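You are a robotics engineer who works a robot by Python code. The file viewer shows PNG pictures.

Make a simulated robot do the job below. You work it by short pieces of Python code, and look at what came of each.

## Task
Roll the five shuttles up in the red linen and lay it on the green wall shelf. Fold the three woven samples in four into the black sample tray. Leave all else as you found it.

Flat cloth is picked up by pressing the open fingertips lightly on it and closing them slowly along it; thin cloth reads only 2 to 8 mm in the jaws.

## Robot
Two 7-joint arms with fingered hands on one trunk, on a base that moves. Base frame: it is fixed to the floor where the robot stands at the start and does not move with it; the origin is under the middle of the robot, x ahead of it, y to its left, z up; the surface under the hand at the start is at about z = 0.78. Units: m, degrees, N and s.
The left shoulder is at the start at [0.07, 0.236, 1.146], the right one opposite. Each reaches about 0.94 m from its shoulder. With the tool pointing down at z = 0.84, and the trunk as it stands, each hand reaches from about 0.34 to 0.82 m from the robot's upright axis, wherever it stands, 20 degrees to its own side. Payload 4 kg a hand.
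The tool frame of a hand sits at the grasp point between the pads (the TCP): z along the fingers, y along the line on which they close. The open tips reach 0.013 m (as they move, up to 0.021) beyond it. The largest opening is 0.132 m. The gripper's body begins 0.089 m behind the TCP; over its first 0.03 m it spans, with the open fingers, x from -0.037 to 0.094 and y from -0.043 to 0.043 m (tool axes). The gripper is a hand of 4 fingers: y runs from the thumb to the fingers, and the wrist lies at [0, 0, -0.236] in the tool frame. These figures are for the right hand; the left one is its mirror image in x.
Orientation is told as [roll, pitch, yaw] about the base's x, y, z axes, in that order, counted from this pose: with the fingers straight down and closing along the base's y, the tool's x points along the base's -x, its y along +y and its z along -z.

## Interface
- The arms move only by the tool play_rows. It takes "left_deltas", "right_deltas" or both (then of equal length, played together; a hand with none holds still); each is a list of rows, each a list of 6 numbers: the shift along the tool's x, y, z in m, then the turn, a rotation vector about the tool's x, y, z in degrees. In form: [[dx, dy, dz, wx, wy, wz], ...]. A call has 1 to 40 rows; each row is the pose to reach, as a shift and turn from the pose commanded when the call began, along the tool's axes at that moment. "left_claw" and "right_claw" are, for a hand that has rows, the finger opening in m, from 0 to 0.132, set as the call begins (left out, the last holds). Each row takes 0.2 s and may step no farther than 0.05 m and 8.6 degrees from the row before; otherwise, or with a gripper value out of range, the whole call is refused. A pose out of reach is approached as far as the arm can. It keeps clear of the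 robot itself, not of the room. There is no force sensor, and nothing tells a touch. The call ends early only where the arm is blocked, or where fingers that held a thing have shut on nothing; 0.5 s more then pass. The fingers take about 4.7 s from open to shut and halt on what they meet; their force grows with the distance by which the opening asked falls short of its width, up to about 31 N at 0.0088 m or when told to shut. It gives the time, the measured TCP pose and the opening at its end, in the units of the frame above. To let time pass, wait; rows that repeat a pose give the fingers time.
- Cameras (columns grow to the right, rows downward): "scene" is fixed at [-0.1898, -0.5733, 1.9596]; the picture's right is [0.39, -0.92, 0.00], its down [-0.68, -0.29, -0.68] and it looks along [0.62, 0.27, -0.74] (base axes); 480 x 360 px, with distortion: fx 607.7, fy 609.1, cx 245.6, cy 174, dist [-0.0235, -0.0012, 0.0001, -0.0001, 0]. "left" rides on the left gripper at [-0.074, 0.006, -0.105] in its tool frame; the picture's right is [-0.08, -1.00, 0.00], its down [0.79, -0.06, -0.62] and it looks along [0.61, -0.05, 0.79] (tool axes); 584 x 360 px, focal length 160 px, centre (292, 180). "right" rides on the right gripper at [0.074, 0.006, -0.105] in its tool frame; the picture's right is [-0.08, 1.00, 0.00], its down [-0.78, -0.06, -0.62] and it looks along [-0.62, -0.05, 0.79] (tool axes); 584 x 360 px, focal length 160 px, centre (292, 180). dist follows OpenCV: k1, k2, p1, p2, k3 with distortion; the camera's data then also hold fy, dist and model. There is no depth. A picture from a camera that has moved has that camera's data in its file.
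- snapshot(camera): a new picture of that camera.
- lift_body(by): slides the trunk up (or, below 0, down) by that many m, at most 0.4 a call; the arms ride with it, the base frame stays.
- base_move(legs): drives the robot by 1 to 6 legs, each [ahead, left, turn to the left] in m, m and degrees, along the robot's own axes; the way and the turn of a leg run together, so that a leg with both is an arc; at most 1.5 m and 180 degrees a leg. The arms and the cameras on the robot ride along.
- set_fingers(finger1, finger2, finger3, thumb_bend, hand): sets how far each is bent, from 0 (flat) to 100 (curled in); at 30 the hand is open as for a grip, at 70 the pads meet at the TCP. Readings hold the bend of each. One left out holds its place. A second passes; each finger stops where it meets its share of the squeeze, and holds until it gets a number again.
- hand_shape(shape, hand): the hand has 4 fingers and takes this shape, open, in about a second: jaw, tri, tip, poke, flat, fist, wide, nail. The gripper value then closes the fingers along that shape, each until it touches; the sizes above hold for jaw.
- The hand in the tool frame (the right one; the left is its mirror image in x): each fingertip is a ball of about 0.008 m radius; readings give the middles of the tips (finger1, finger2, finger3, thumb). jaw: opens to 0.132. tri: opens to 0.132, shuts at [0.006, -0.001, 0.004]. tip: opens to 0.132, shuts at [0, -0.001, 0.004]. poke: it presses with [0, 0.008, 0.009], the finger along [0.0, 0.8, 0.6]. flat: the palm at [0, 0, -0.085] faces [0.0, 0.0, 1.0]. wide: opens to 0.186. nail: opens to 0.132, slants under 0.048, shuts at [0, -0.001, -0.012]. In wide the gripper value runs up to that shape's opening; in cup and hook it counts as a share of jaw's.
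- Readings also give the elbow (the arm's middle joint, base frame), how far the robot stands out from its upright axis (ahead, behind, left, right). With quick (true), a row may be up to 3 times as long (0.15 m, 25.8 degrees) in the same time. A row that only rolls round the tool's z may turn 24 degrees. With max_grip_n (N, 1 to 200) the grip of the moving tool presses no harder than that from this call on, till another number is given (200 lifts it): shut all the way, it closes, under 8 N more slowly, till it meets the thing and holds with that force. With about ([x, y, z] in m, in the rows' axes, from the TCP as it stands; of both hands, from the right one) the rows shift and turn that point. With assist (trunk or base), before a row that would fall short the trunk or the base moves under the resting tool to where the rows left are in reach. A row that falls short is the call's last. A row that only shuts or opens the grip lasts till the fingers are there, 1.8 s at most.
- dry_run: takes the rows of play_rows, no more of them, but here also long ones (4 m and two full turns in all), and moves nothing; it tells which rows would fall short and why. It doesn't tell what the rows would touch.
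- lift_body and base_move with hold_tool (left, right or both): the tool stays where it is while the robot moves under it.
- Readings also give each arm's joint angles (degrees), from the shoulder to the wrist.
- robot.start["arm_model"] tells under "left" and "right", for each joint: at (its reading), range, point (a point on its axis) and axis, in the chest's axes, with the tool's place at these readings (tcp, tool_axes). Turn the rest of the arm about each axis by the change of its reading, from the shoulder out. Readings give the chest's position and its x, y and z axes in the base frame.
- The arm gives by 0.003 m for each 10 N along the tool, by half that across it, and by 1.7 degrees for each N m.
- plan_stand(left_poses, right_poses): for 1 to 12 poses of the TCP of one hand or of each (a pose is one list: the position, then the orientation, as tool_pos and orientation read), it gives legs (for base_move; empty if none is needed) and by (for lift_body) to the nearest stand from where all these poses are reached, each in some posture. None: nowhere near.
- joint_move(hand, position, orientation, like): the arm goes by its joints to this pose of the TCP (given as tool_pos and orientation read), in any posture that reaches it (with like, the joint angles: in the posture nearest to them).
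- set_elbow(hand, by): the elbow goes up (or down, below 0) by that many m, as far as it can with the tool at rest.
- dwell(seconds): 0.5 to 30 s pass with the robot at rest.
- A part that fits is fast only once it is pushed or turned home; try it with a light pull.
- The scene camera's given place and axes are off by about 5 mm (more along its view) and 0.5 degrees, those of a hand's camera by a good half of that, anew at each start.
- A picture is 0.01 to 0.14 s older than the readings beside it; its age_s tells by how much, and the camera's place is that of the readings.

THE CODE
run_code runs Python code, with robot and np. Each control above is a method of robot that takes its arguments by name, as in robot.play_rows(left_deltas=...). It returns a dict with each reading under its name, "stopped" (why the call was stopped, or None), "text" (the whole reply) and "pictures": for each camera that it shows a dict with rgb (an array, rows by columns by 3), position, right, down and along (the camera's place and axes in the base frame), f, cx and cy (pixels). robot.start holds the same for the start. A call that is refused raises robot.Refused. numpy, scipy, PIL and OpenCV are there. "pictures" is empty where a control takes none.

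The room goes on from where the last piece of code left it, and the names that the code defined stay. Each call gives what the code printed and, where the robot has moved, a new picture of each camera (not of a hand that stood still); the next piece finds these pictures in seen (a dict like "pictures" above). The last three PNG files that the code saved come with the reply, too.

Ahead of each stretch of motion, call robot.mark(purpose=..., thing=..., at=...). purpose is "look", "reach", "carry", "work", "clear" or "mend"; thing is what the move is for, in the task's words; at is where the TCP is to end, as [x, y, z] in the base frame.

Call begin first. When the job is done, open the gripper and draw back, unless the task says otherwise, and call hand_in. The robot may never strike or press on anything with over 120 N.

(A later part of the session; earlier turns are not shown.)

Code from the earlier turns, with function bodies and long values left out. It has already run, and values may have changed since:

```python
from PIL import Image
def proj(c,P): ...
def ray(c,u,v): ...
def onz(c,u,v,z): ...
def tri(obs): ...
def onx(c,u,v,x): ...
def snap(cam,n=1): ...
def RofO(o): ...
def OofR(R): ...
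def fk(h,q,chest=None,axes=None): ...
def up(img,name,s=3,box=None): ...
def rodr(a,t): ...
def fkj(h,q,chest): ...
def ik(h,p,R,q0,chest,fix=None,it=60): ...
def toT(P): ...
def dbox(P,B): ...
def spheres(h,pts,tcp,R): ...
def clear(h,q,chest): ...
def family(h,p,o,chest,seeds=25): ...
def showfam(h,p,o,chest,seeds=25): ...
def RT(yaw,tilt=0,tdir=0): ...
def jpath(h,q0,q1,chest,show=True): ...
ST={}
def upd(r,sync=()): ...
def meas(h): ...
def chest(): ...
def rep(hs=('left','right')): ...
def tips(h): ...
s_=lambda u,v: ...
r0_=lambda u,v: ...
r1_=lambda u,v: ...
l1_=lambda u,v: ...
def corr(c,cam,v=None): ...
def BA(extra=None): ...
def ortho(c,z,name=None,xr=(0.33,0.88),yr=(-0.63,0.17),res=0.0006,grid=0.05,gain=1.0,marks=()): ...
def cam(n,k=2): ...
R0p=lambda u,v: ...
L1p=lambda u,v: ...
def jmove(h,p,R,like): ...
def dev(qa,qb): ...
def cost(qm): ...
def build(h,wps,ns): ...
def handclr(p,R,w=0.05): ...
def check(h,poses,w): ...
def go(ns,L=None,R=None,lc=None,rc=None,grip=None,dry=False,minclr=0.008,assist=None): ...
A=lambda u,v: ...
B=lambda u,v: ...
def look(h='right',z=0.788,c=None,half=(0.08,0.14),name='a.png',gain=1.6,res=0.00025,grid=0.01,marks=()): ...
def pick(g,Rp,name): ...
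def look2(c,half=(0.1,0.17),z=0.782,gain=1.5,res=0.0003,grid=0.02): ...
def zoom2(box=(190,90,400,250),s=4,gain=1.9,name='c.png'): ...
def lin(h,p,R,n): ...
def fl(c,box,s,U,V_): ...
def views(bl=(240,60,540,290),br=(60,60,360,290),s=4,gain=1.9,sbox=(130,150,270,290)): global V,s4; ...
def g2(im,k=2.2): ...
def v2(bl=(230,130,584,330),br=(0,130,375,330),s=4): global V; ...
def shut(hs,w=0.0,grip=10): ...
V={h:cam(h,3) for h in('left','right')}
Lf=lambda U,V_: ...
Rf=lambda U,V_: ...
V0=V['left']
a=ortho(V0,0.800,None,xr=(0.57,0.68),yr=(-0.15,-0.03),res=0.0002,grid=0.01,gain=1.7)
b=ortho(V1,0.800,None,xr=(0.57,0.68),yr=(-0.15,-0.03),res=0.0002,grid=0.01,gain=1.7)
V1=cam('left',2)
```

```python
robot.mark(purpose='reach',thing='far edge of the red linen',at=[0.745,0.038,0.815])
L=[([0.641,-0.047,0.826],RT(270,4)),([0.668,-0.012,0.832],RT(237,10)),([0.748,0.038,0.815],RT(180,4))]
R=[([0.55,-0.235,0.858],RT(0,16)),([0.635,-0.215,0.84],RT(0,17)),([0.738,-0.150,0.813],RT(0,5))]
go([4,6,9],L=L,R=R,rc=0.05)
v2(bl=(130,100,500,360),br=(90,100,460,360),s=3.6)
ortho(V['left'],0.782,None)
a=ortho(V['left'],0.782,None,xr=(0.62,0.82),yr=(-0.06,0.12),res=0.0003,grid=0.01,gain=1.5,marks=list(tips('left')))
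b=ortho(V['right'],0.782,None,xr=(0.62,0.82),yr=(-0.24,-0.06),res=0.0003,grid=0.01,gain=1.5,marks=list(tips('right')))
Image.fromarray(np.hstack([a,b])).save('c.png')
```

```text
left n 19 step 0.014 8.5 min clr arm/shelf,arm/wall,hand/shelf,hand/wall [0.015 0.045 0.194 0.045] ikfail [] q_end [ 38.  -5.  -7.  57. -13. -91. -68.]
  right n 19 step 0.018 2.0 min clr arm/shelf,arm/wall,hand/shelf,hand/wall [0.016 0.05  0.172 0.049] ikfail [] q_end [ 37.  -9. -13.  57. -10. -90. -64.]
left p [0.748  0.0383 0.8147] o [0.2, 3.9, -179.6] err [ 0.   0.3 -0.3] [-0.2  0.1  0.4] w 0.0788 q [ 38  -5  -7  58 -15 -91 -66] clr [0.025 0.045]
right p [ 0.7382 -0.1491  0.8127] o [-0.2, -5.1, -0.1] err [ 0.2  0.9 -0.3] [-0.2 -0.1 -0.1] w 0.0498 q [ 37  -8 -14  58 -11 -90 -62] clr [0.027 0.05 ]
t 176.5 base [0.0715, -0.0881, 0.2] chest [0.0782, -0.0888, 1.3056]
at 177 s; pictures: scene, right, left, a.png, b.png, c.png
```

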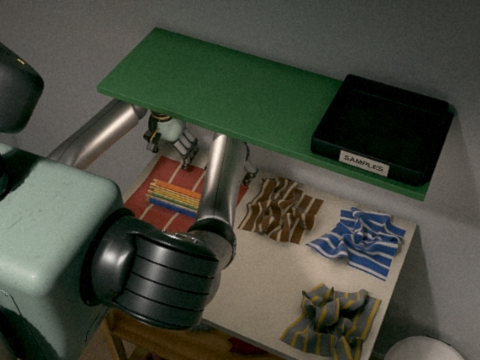

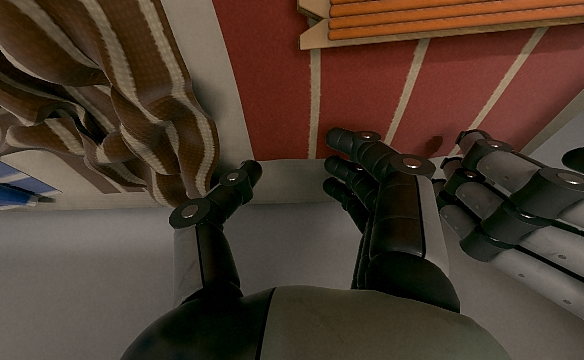

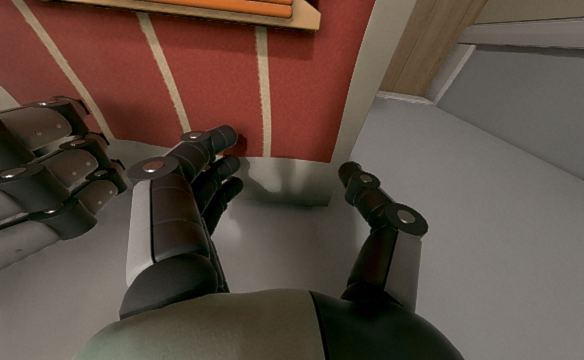

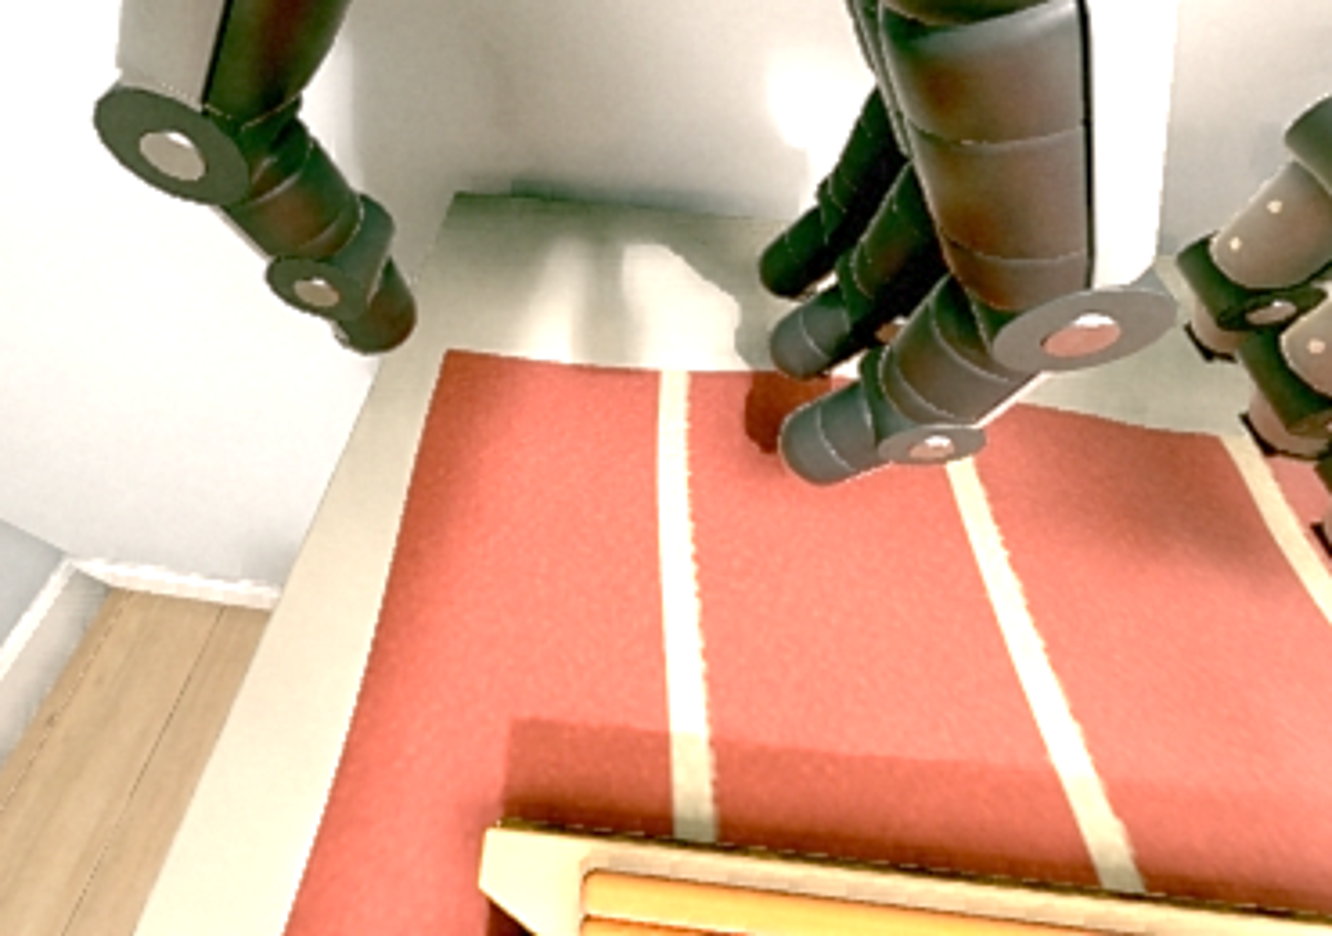

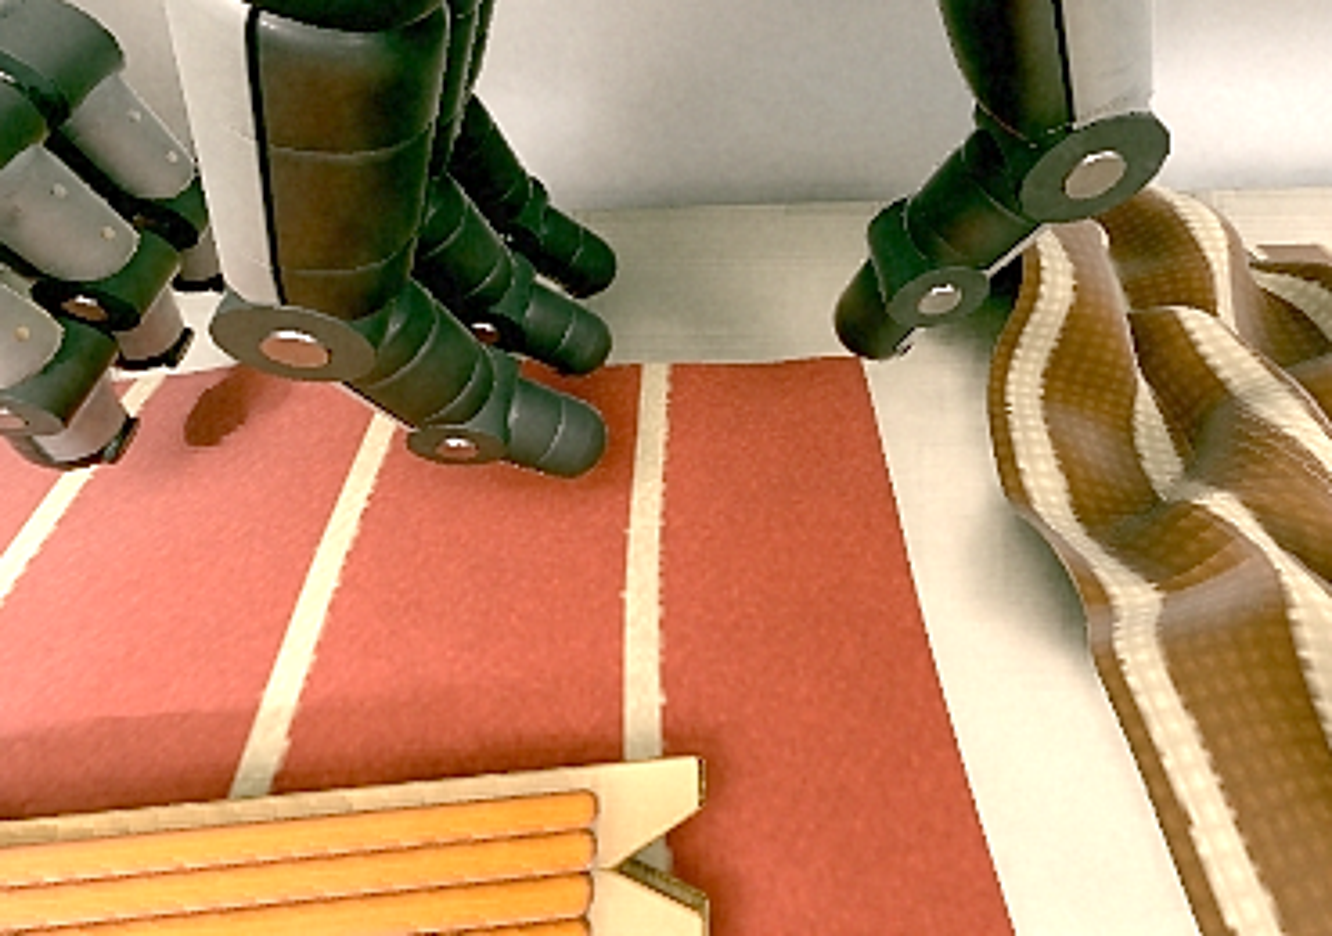

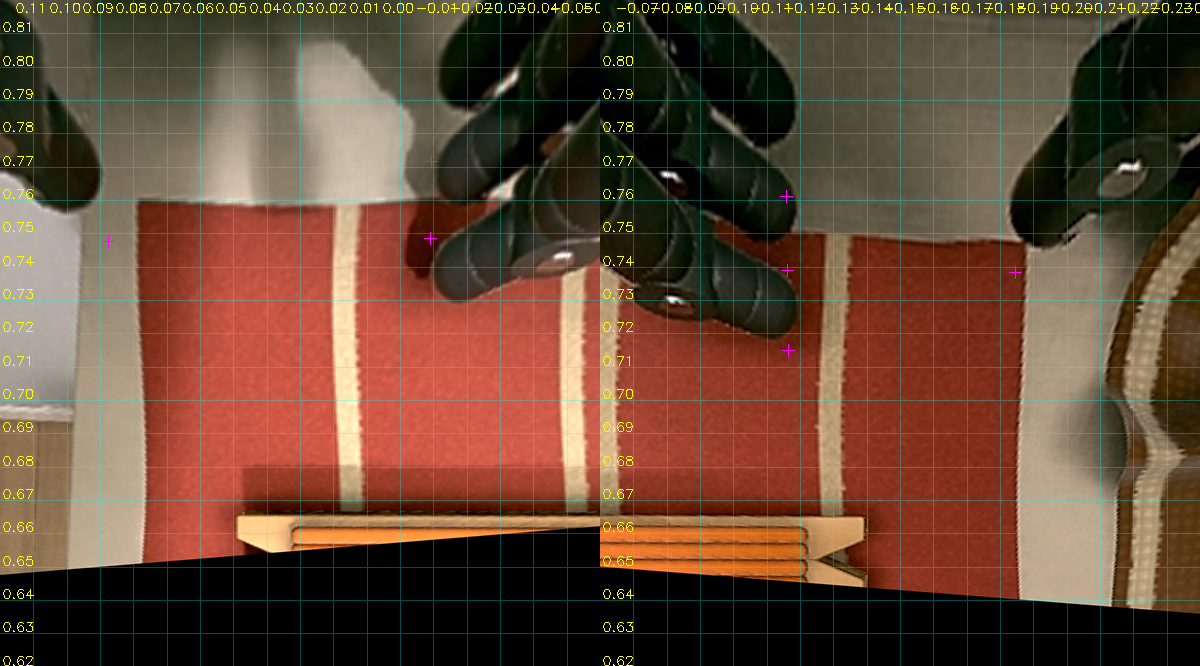

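```python
robot.mark(purpose='reach',thing='far edge of the red linen',at=[0.7545,0.041,0.792])
go([4,2],L=[([0.7545,0.041,0.801],RT(180)),([0.7545,0.041,0.7918],RT(180))],R=[([0.744,-0.150,0.801],RT(0)),([0.744,-0.150,0.7918],RT(0))],lc=0.05,rc=0.05)
v2(bl=(180,120,440,300),br=(150,120,410,300),s=4.5)
```

```text
left n 6 step 0.006 1.4 min clr arm/shelf,arm/wall,hand/shelf,hand/wall [0.03  0.032 0.22  0.04 ] ikfail [] q_end [ 44.  -6.  -7.  44. -14. -88. -68.]
  right n 6 step 0.006 1.7 min clr arm/shelf,arm/wall,hand/shelf,hand/wall [0.03  0.036 0.221 0.044] ikfail [] q_end [ 44. -10. -11.  42. -11. -87. -65.]
left p [0.7562 0.0408 0.7943] o [0.1, 0.0, 179.9] err [ 1.7 -0.2  2.5] [-0.1  0.  -0.1] w 0.0495 q [ 44  -6  -6  44 -14 -87 -68] clr [0.03  0.031]
right p [ 0.7444 -0.1492  0.7936] o [0.1, -0.2, 0.0] err [0.4 0.8 1.8] [ 0.1 -0.2  0. ] w 0.0499 q [ 44 -10 -11  43 -11 -87 -64] clr [0.028 0.036]
t 178.2 base [0.0715, -0.0881, 0.2] chest [0.0771, -0.0888, 1.3057]
at 178 s; pictures: scene, right, left, a.png, b.png
```

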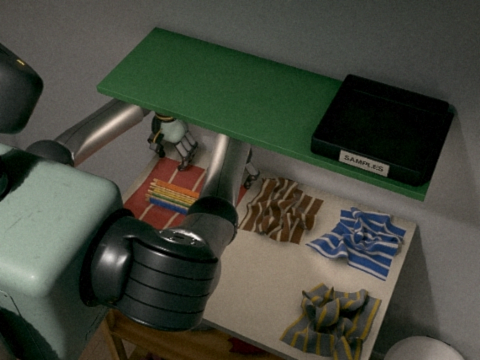

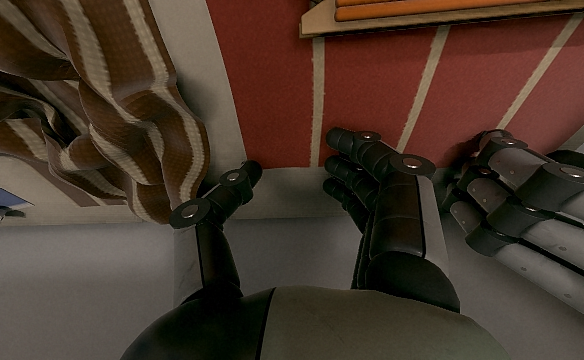

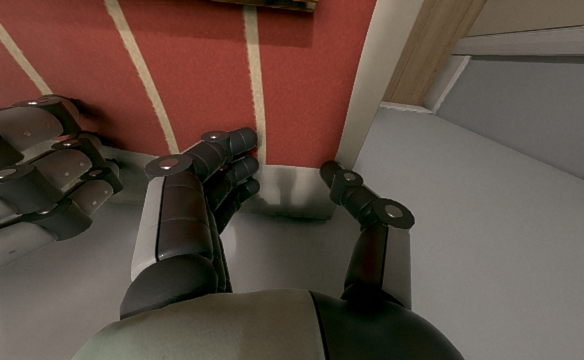

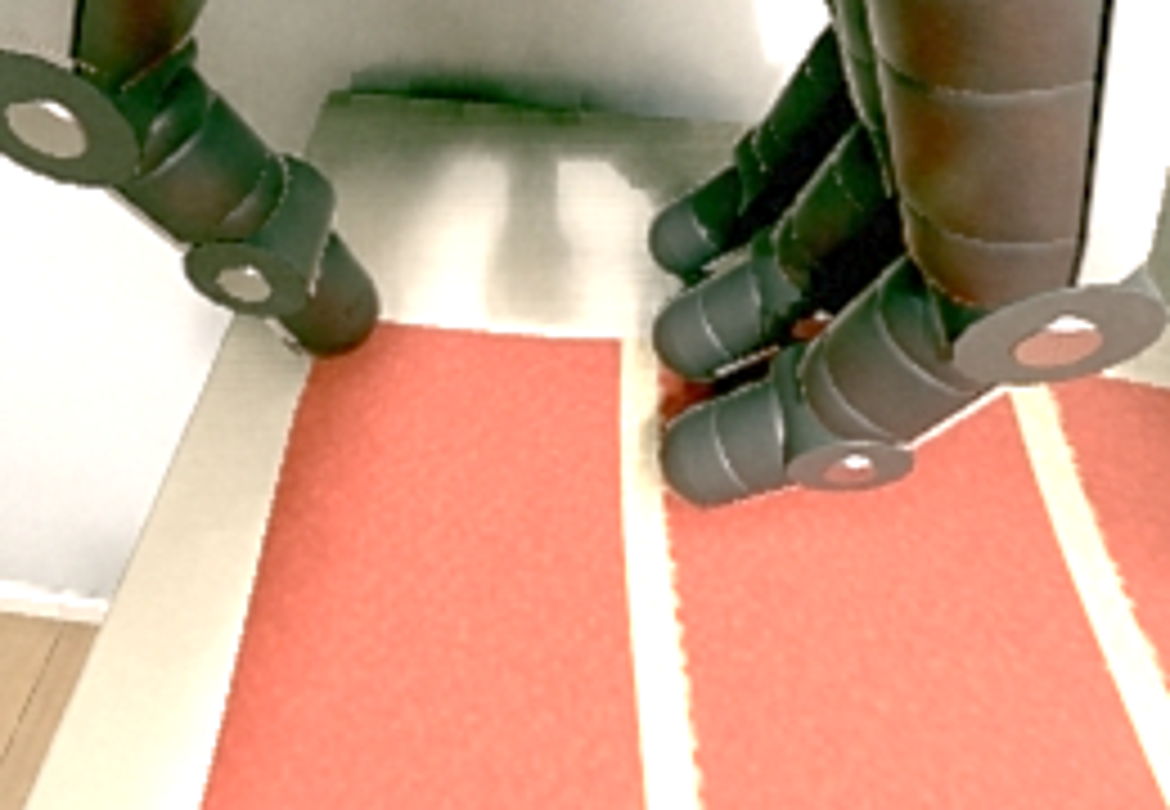

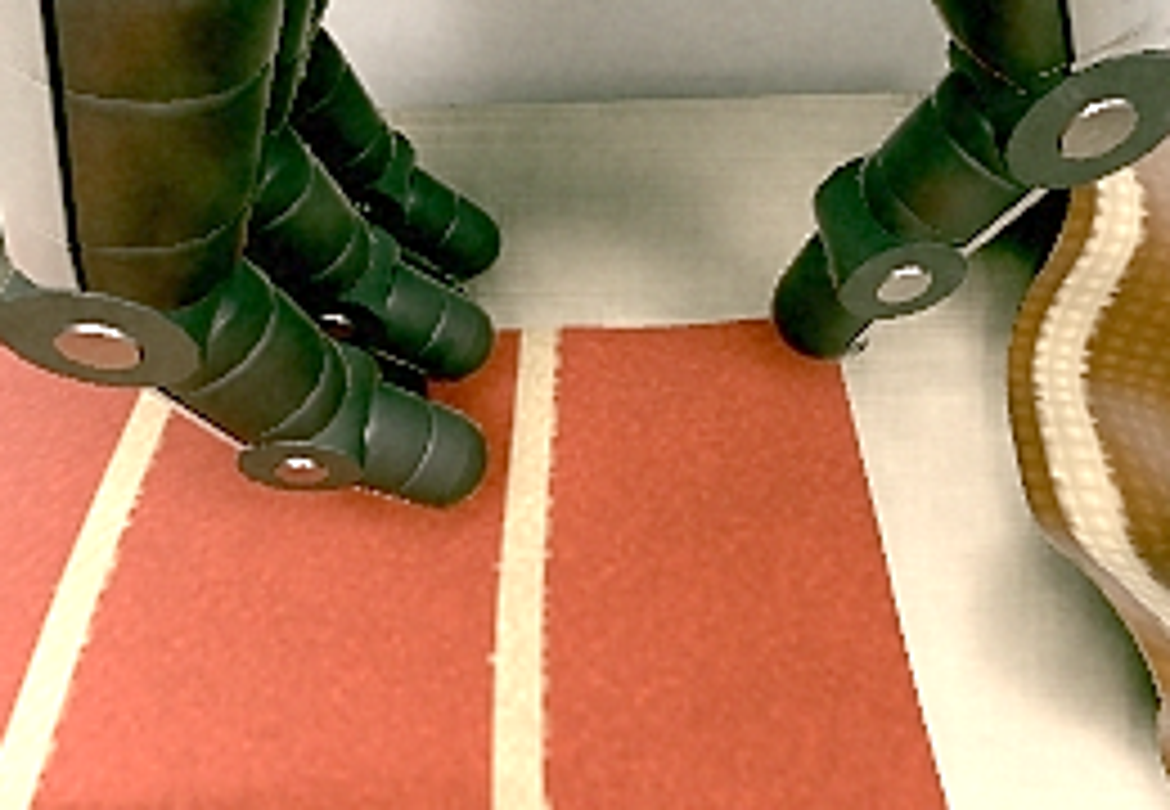

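```python
robot.mark(purpose='work',thing='far edge of the red linen',at=[0.7535,0.022,0.792])
go([1]*9,L=lin('left',[0.7535,0.022,0.7920],RT(180),9),R=lin('right',[0.7435,-0.131,0.7918],RT(0),9),lc=0.0,rc=0.0,grip=10)
shut(['left','right'])
v2(bl=(180,120,440,300),br=(150,120,410,300),s=4.5)
```

```text
left n 9 step 0.002 0.0 min clr arm/shelf,arm/wall,hand/shelf,hand/wall [0.033 0.032 0.243 0.04 ] ikfail [] q_end [ 45.  -7.  -8.  42. -13. -87. -67.]
  right n 9 step 0.002 0.0 min clr arm/shelf,arm/wall,hand/shelf,hand/wall [0.029 0.036 0.243 0.044] ikfail [] q_end [ 46. -12. -12.  39. -10. -86. -64.]
left p [0.7554 0.0218 0.7945] o [0.1, 0.0, 179.9] err [ 1.9 -0.2  2.5] [-0.1  0.  -0.1] w 0.0054 q [ 45  -7  -8  42 -13 -87 -67] clr [0.028 0.031]
right p [ 0.744  -0.1293  0.7941] o [0.3, -0.2, -0.1] err [0.5 1.7 2.3] [ 0.3 -0.2 -0.1] w 0.0 q [ 45 -12 -12  40 -10 -86 -63] clr [0.025 0.038]
t 180.5 base [0.0715, -0.0881, 0.2] chest [0.0771, -0.0889, 1.3056]
left p [0.7547 0.0229 0.7947] o [0.0, 0.0, 180.0] err [1.2 0.9 2.7] [0. 0. 0.] w 0.0 q [ 44  -7  -8  42 -13 -87 -67] clr [0.028 0.032]
right p [ 0.7442 -0.1292  0.795 ] o [0.2, -0.2, -0.1] err [0.7 1.8 3.2] [ 0.2 -0.2 -0.1] w 0.0 q [ 45 -12 -12  40 -10 -86 -63] clr [0.024 0.038]
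t 181.2 base [0.0715, -0.0881, 0.2] chest [0.0766, -0.0889, 1.3057]
[[-0.0226, 0.0011, 0.0063], [-0.0004, 0.0129, 0.0062], [0.0227, 0.0005, 0.0057], [0.0001, -0.0057, 0.0044]]
[[0.0232, -0.0024, 0.0038], [0.0001, 0.007, 0.0074], [-0.0233, -0.0047, 0.0033], [0.0002, -0.0082, 0.0041]]
at 181 s; pictures: scene, right, left, a.png, b.png
```

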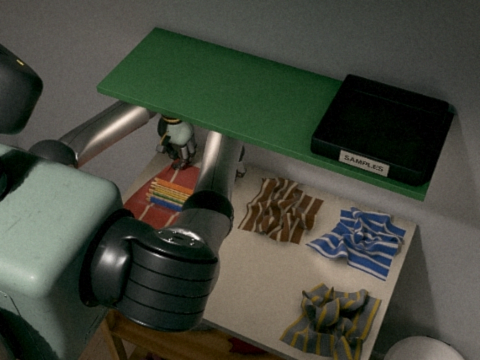

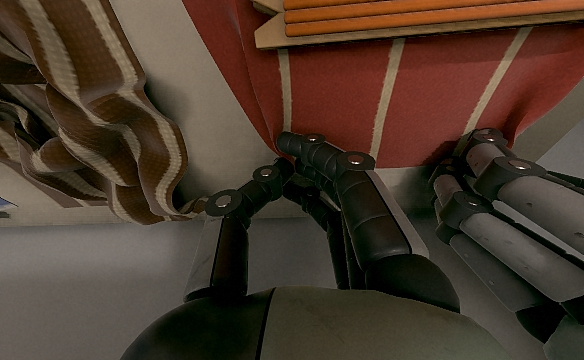

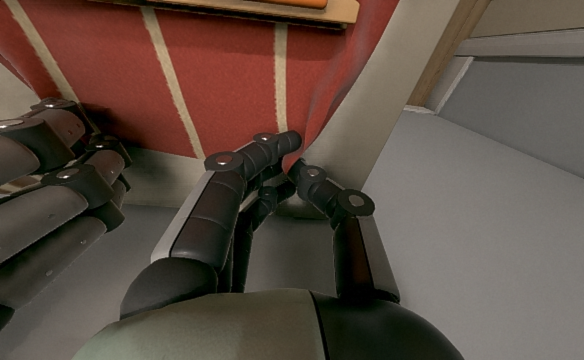

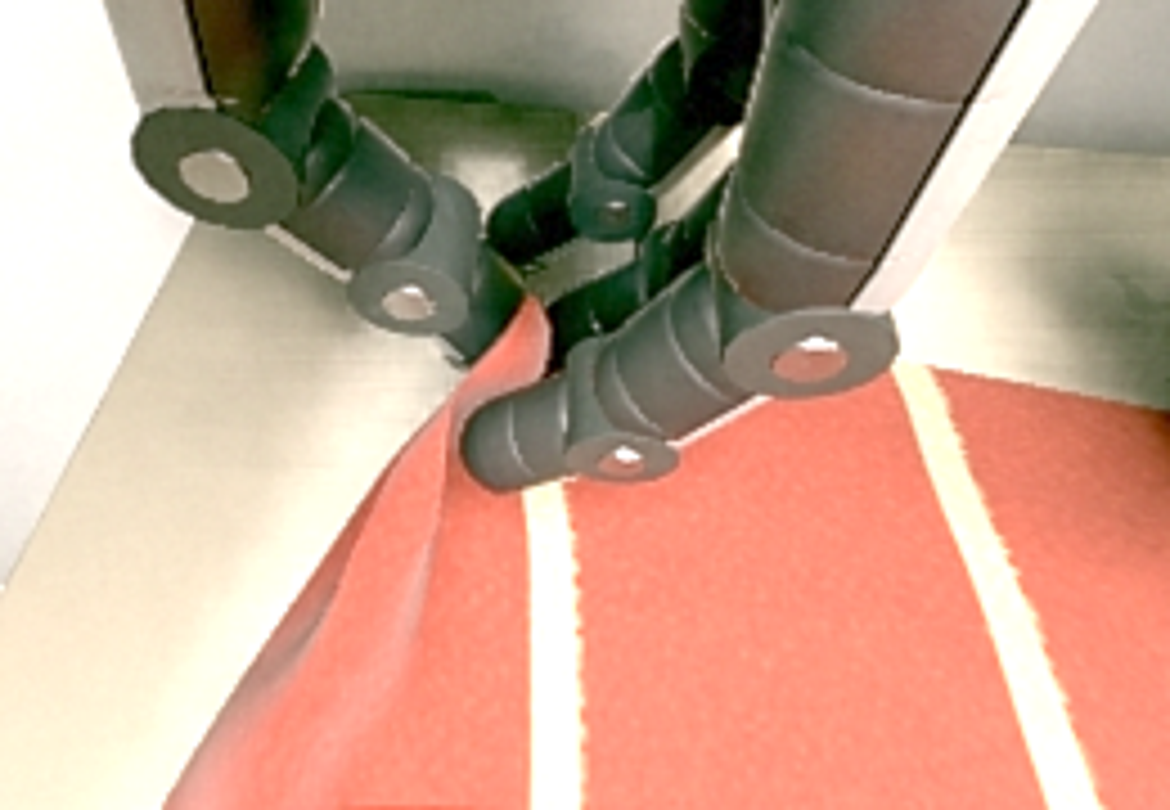

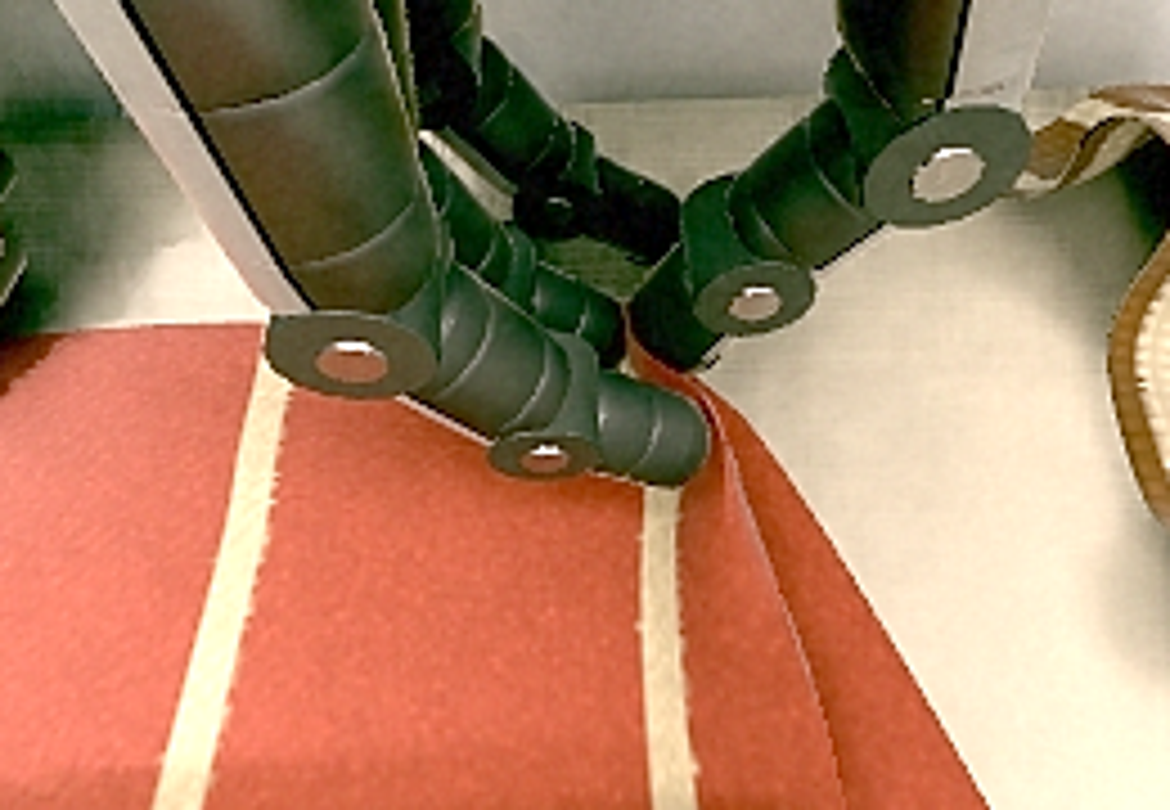

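```python
def flipwp(y,yaw,r1,r2,angs,tilts,H1=(0.664,0.782),H2=(0.665,0.805)):
    out=[]
    for a,t in zip(angs,tilts):
        H,r=(H1,r1) if a<=90 else (H2,r2)
        R_=RT(yaw,t); c=np.array([H[0]+r*np.cos(np.radians(a)),y,H[1]+r*np.sin(np.radians(a))])
        out.append((c-0.005*R_[:,2],R_))
    return out
angs=[25,55,90,135]; tilts=[12,31,48,62]
L=flipwp(0.022,180,0.085,0.061,angs,tilts); R=flipwp(-0.130,0,0.075,0.051,angs,tilts)
for a,b in zip(L,R): print(a[0].round(3),b[0].round(3))
go([3,3,3,4],L=L,R=R,dry=True)
```

```text
[0.74  0.022 0.823] [ 0.731 -0.13   0.819]
[0.71  0.022 0.856] [ 0.704 -0.13   0.848]
[0.66  0.022 0.87 ] [ 0.66 -0.13  0.86]
[0.617 0.022 0.85 ] [ 0.625 -0.13   0.843]
  left n 13 step 0.019 6.7 min clr arm/shelf,arm/wall,hand/shelf,hand/wall [0.018 0.038 0.167 0.043] ikfail [] q_end [  36.   33. -101.  106.   71.  -57.  -57.]
  right n 13 step 0.017 6.7 min clr arm/shelf,arm/wall,hand/shelf,hand/wall [0.025 0.042 0.177 0.048] ikfail [] q_end [  59.   17. -130.   97.   75.  -76.  -35.]
at 181 s; pictures: scene
```

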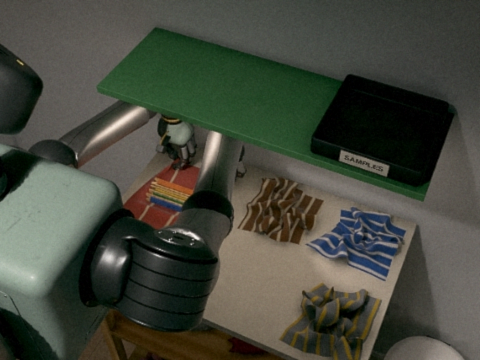

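```python
def qpath(h,wps,ns):
    rows,poses=build(h,wps,ns); q=np.array(ST[h+'_joint angles'],float); ch=chest(); off=meas(h)[0]-fkj(h,q,ch)[1]
    for p,R_ in poses:
        q,ok=ik(h,p-off,R_,q,ch); pts=fkj(h,q,ch+off)[0]
        print(q.round(0),'elbow',pts[3].round(2),'wrist',pts[5].round(2),np.round(clear(h,q,ch+off),3),ok)
qpath('left',L,[3,3,3,4]); qpath('right',R,[3,3,3,4])
rows,_=build('left',L,[3,3,3,4]); rows2,_=build('right',R,[3,3,3,4])
print(robot.dry_run(left_deltas=rows.tolist(),right_deltas=rows2.tolist())['text'][:600])
```

```text
[ 42.  -6.  -9.  48. -14. -88. -66.] elbow [0.4  0.11 1.07] wrist [0.74 0.02 1.03] [0.039 0.038] True
[ 36.  -5. -10.  59. -14. -89. -64.] elbow [0.37 0.11 1.04] wrist [0.72 0.02 1.04] [0.035 0.05 ] True
[ 31.  -4. -12.  69. -15. -89. -63.] elbow [0.35 0.12 1.02] wrist [0.69 0.02 1.05] [0.026 0.065] True
[ 26.  -1. -15.  79. -14. -87. -61.] elbow [0.32 0.13 1.  ] wrist [0.66 0.02 1.06] [0.02  0.081] True
[ 21.   3. -20.  88. -13. -84. -58.] elbow [0.3  0.15 0.99] wrist [0.62 0.02 1.06] [0.018 0.101] True
[ 18.   8. -25.  95. -10. -80. -54.] elbow [0.28 0.19 0.98] wrist [0.59 0.02 1.06] [0.022 0.122] True
[ 16.  16. -34. 101.  -4. -76. -49.] elbow [0.26 0.23 0.98] wrist [0.55 0.02 1.05] [0.039 0.145] True
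[ 18.  25. -46. 107.   6. -72. -45.] elbow [0.27 0.28 1.  ] wrist [0.52 0.02 1.04] [0.068 0.171] True
[ 24.  33. -62. 110.  21. -69. -42.] elbow [0.28 0.32 1.03] wrist [0.48 0.02 1.03] [0.099 0.192] True
[ 32.  36. -80. 110.  39. -67. -45.] elbow [0.31 0.33 1.05] wrist [0.46 0.02 1.01] [0.127 0.211] True
[ 37.  35. -94. 109.  57. -63. -51.] elbow [0.32 0.33 1.06] wrist [0.43 0.02 0.99] [0.155 0.229] True
[ 37.  34. -99. 107.  68. -59. -56.] elbow [0.32 0.32 1.05] wrist [0.42 0.02 0.97] [0.177 0.243] True
[  36.   33. -101.  106.   71.  -57.  -57.] elbow [0.32 0.31 1.05] wrist [0.41 0.02 0.96] [0.185 0.248] True
[ 42. -11. -13.  45. -10. -87. -63.] elbow [ 0.4  -0.25  1.07] wrist [ 0.73 -0.13  1.03] [0.035 0.042] True
[ 37.  -9. -16.  56. -10. -88. -61.] elbow [ 0.37 -0.26  1.05] wrist [ 0.71 -0.13  1.04] [0.038 0.054] True
[ 32.  -7. -20.  66. -10. -88. -59.] elbow [ 0.35 -0.27  1.03] wrist [ 0.68 -0.13  1.05] [0.03  0.068] True
[ 28.  -4. -24.  75.  -9. -86. -57.] elbow [ 0.33 -0.29  1.01] wrist [ 0.65 -0.13  1.05] [0.026 0.084] True
[ 24.   1. -30.  84.  -7. -83. -53.] elbow [ 0.31 -0.31  1.  ] wrist [ 0.62 -0.13  1.05] [0.025 0.103] True
[ 22.   7. -37.  91.  -3. -80. -49.] elbow [ 0.3  -0.35  0.99] wrist [ 0.58 -0.13  1.05] [0.03  0.122] True
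[ 23.  14. -47.  96.   3. -76. -44.] elbow [ 0.3  -0.39  1.  ] wrist [ 0.55 -0.13  1.04] [0.046 0.144] True
[ 27.  22. -61. 101.  13. -74. -39.] elbow [ 0.31 -0.43  1.01] wrist [ 0.51 -0.13  1.03] [0.074 0.167] True
[ 35.  27. -77. 103.  25. -73. -35.] elbow [ 0.34 -0.45  1.04] wrist [ 0.48 -0.13  1.02] [0.102 0.187] True
[ 44.  28. -95. 104.  39. -73. -33.] elbow [ 0.37 -0.46  1.07] wrist [ 0.46 -0.13  1.  ] [0.13  0.204] True
[  53.   24. -113.  102.   56.  -74.  -33.] elbow [ 0.4  -0.44  1.1 ] wrist [ 0.44 -0.13  0.98] [0.129 0.219] True
[  57.   19. -126.   99.   70.  -75.  -34.] elbow [ 0.42 -0.41  1.11] wrist [ 0.42 -0.13  0.96] [0.109 0.231] True
[  59.   17. -130.   97.   75.  -76.  -35.] elbow [ 0.42 -0.4   1.11] wrist [ 0.42 -0.13  0.95] [0.103 0.235] True
every row is in reach
left fingertips at the last pose, as now bent (base frame): [[0.613, 0.021, 0.827], [0.623, 0.009, 0.847], [0.633, 0.022, 0.868], [0.622, 0.027, 0.848]]
right fingertips at the last pose, as now bent (base frame): [[0.617, -0.132, 0.821], [0.631, -0.121, 0.84], [0.638, -0.134, 0.862], [0.628, -0.137, 0.842]]
at 181 s; pictures: scene
```

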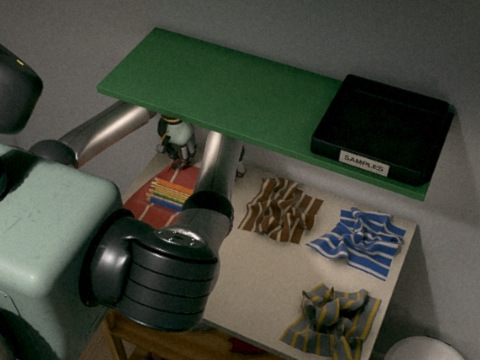

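```python
robot.mark(purpose='work',thing='red linen, far flap over the shuttles',at=[0.617,0.022,0.85])
go([3,3,3,4],L=L,R=R)
v2(bl=(60,60,520,360),br=(60,60,520,360),s=3.2)
up(cam('scene',3)['rgb']*1.6,'c.png',7,(110,130,270,270))
```

```text
left n 13 step 0.019 6.7 min clr arm/shelf,arm/wall,hand/shelf,hand/wall [0.018 0.038 0.167 0.043] ikfail [] q_end [  36.   33. -101.  106.   71.  -57.  -57.]
  right n 13 step 0.017 6.7 min clr arm/shelf,arm/wall,hand/shelf,hand/wall [0.025 0.042 0.177 0.048] ikfail [] q_end [  59.   17. -130.   97.   75.  -76.  -35.]
left p [0.6173 0.0223 0.8504] o [-0.2, 61.8, 179.9] err [-0.2  0.3 -0.1] [0.1 0.2 0.1] w 0.0 q [ 27  33 -88 107  67 -52 -63] clr [0.183 0.249]
right p [ 0.6254 -0.1292  0.8436] o [0.2, -61.9, -0.2] err [0.9 0.8 0.2] [ 0.1  0.1 -0. ] w 0.0 q [  55   17 -126   97   78  -74  -41] clr [0.116 0.235]
t 184.4 base [0.0715, -0.0881, 0.2] chest [0.0765, -0.0886, 1.3055]
at 185 s; pictures: scene, right, left, a.png, b.png, c.png
```

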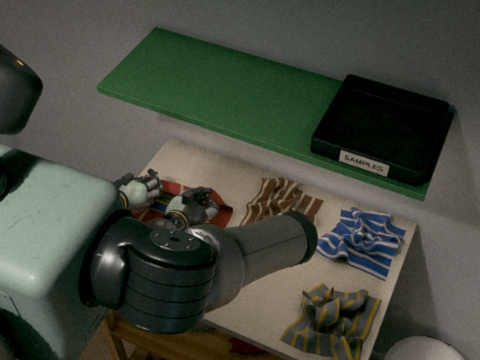

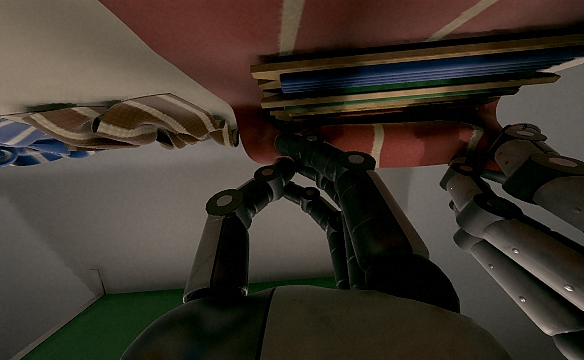

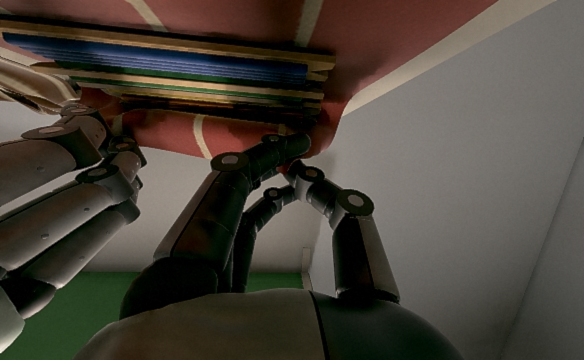

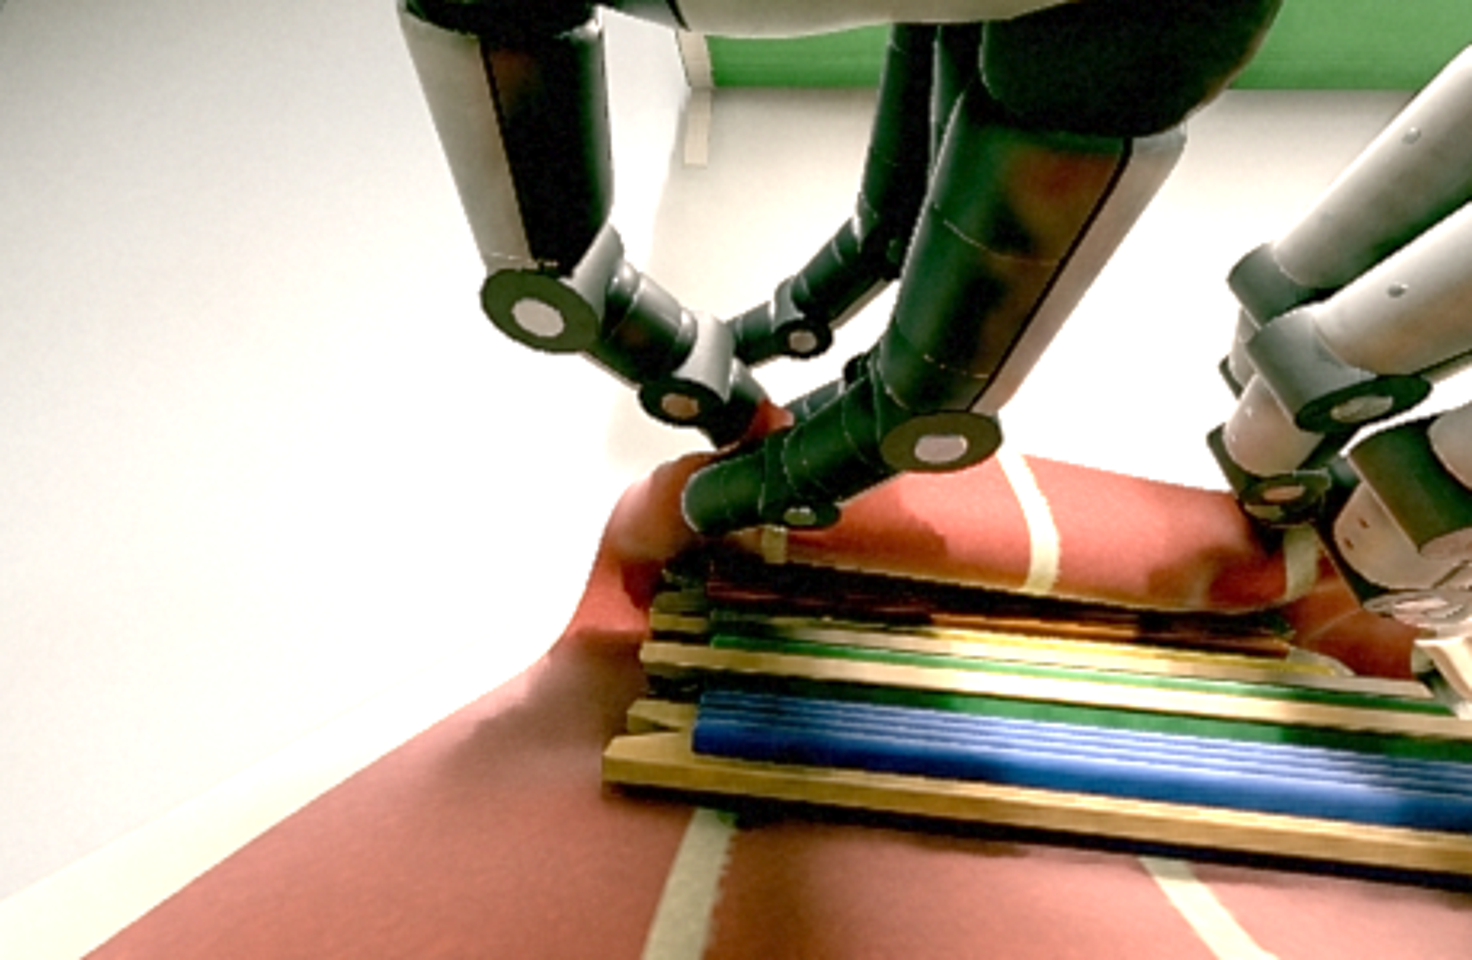

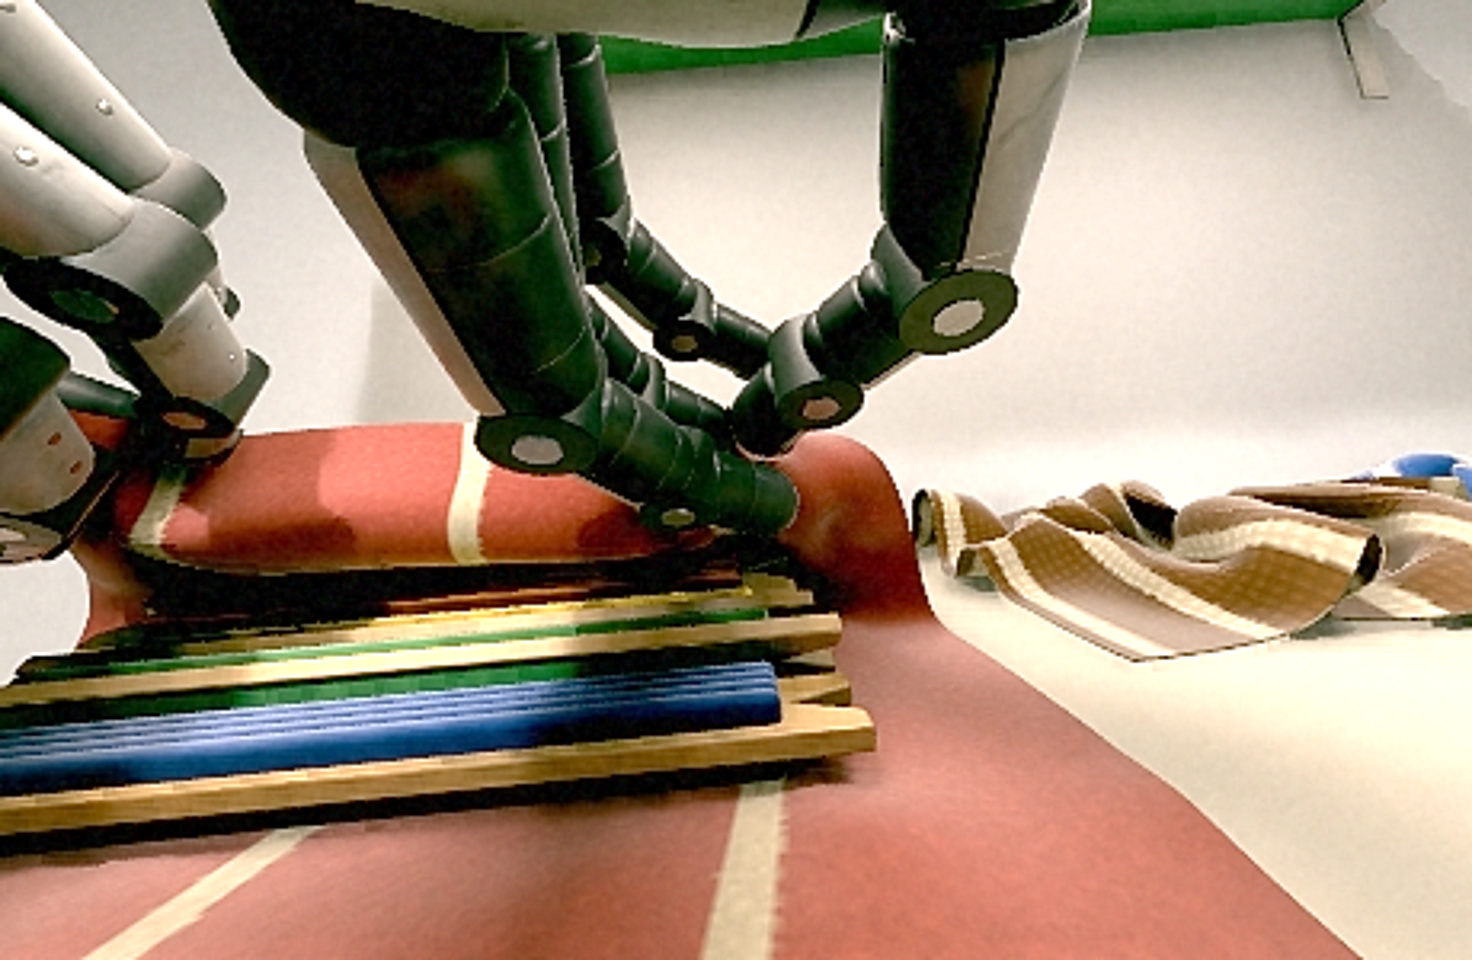

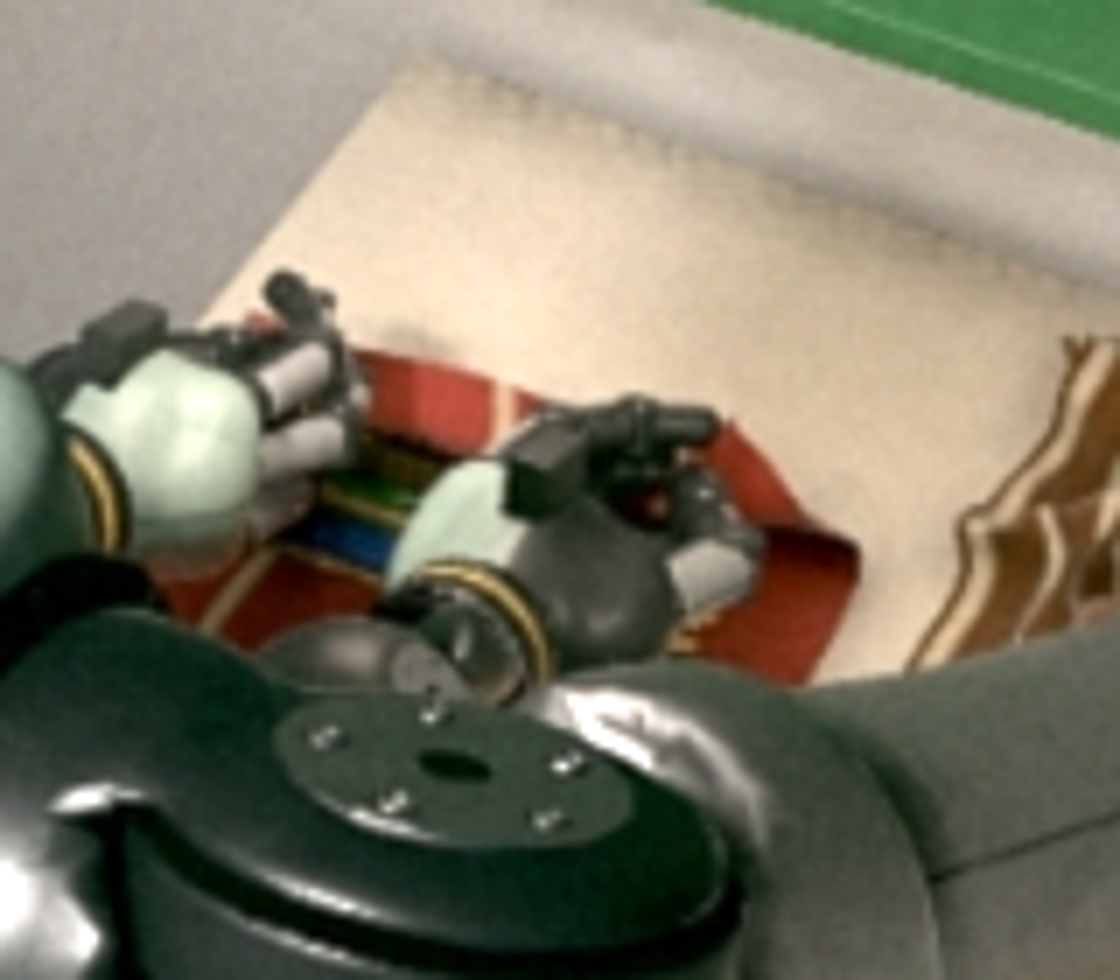

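```python
robot.mark(purpose='work',thing='red linen, far flap over the shuttles',at=[0.605,0.024,0.852])
go([1,3],L=[None,([0.605,0.024,0.852],RT(180,68))],R=[None,([0.613,-0.132,0.848],RT(0,68))],grip=1)
print(ST['left_fingertips'],ST['right_fingertips'])
v2(bl=(60,60,520,360),br=(60,60,520,360),s=3.2)
up(cam('scene',3)['rgb']*1.6,'c.png',7,(110,130,270,270))
```

```text
left n 4 step 0.006 2.9 min clr arm/shelf,arm/wall,hand/shelf,hand/wall [0.185 0.248 0.204 0.183] ikfail [] q_end [ 25.  32. -91. 105.  74. -44. -66.]
  right n 4 step 0.006 2.9 min clr arm/shelf,arm/wall,hand/shelf,hand/wall [0.077 0.235 0.21  0.171] ikfail [2, 3] q_end [  66.    9. -146.   95.   83.  -82.  -27.]
left p [0.6052 0.0239 0.8518] o [0.1, 67.6, -180.0] err [ 0.2 -0.1 -0.2] [-0.   0.4 -0.1] w 0.0 q [ 23  32 -89 105  72 -43 -66] clr [0.201 0.265]
right p [ 0.6123 -0.1306  0.8477] o [0.4, -67.9, -0.2] err [-0.7  1.4 -0.3] [0.2 0.1 0.2] w 0.0 q [  9  17 -69  99  64 -34 -80] clr [0.2   0.252]
t 187.5 base [0.0715, -0.0881, 0.2] chest [0.0756, -0.0885, 1.306]
[[-0.023, -0.0009, 0.0051], [0.0001, 0.013, 0.0062], [0.0226, -0.0007, 0.0046], [0.0001, -0.0052, 0.0037]] [[0.0226, 0.0008, 0.0052], [-0.0004, 0.0092, 0.0083], [-0.0228, -0.0009, 0.0047], [0.0001, -0.0081, 0.004]]
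at 187 s; pictures: scene, right, left, a.png, b.png, c.png
```

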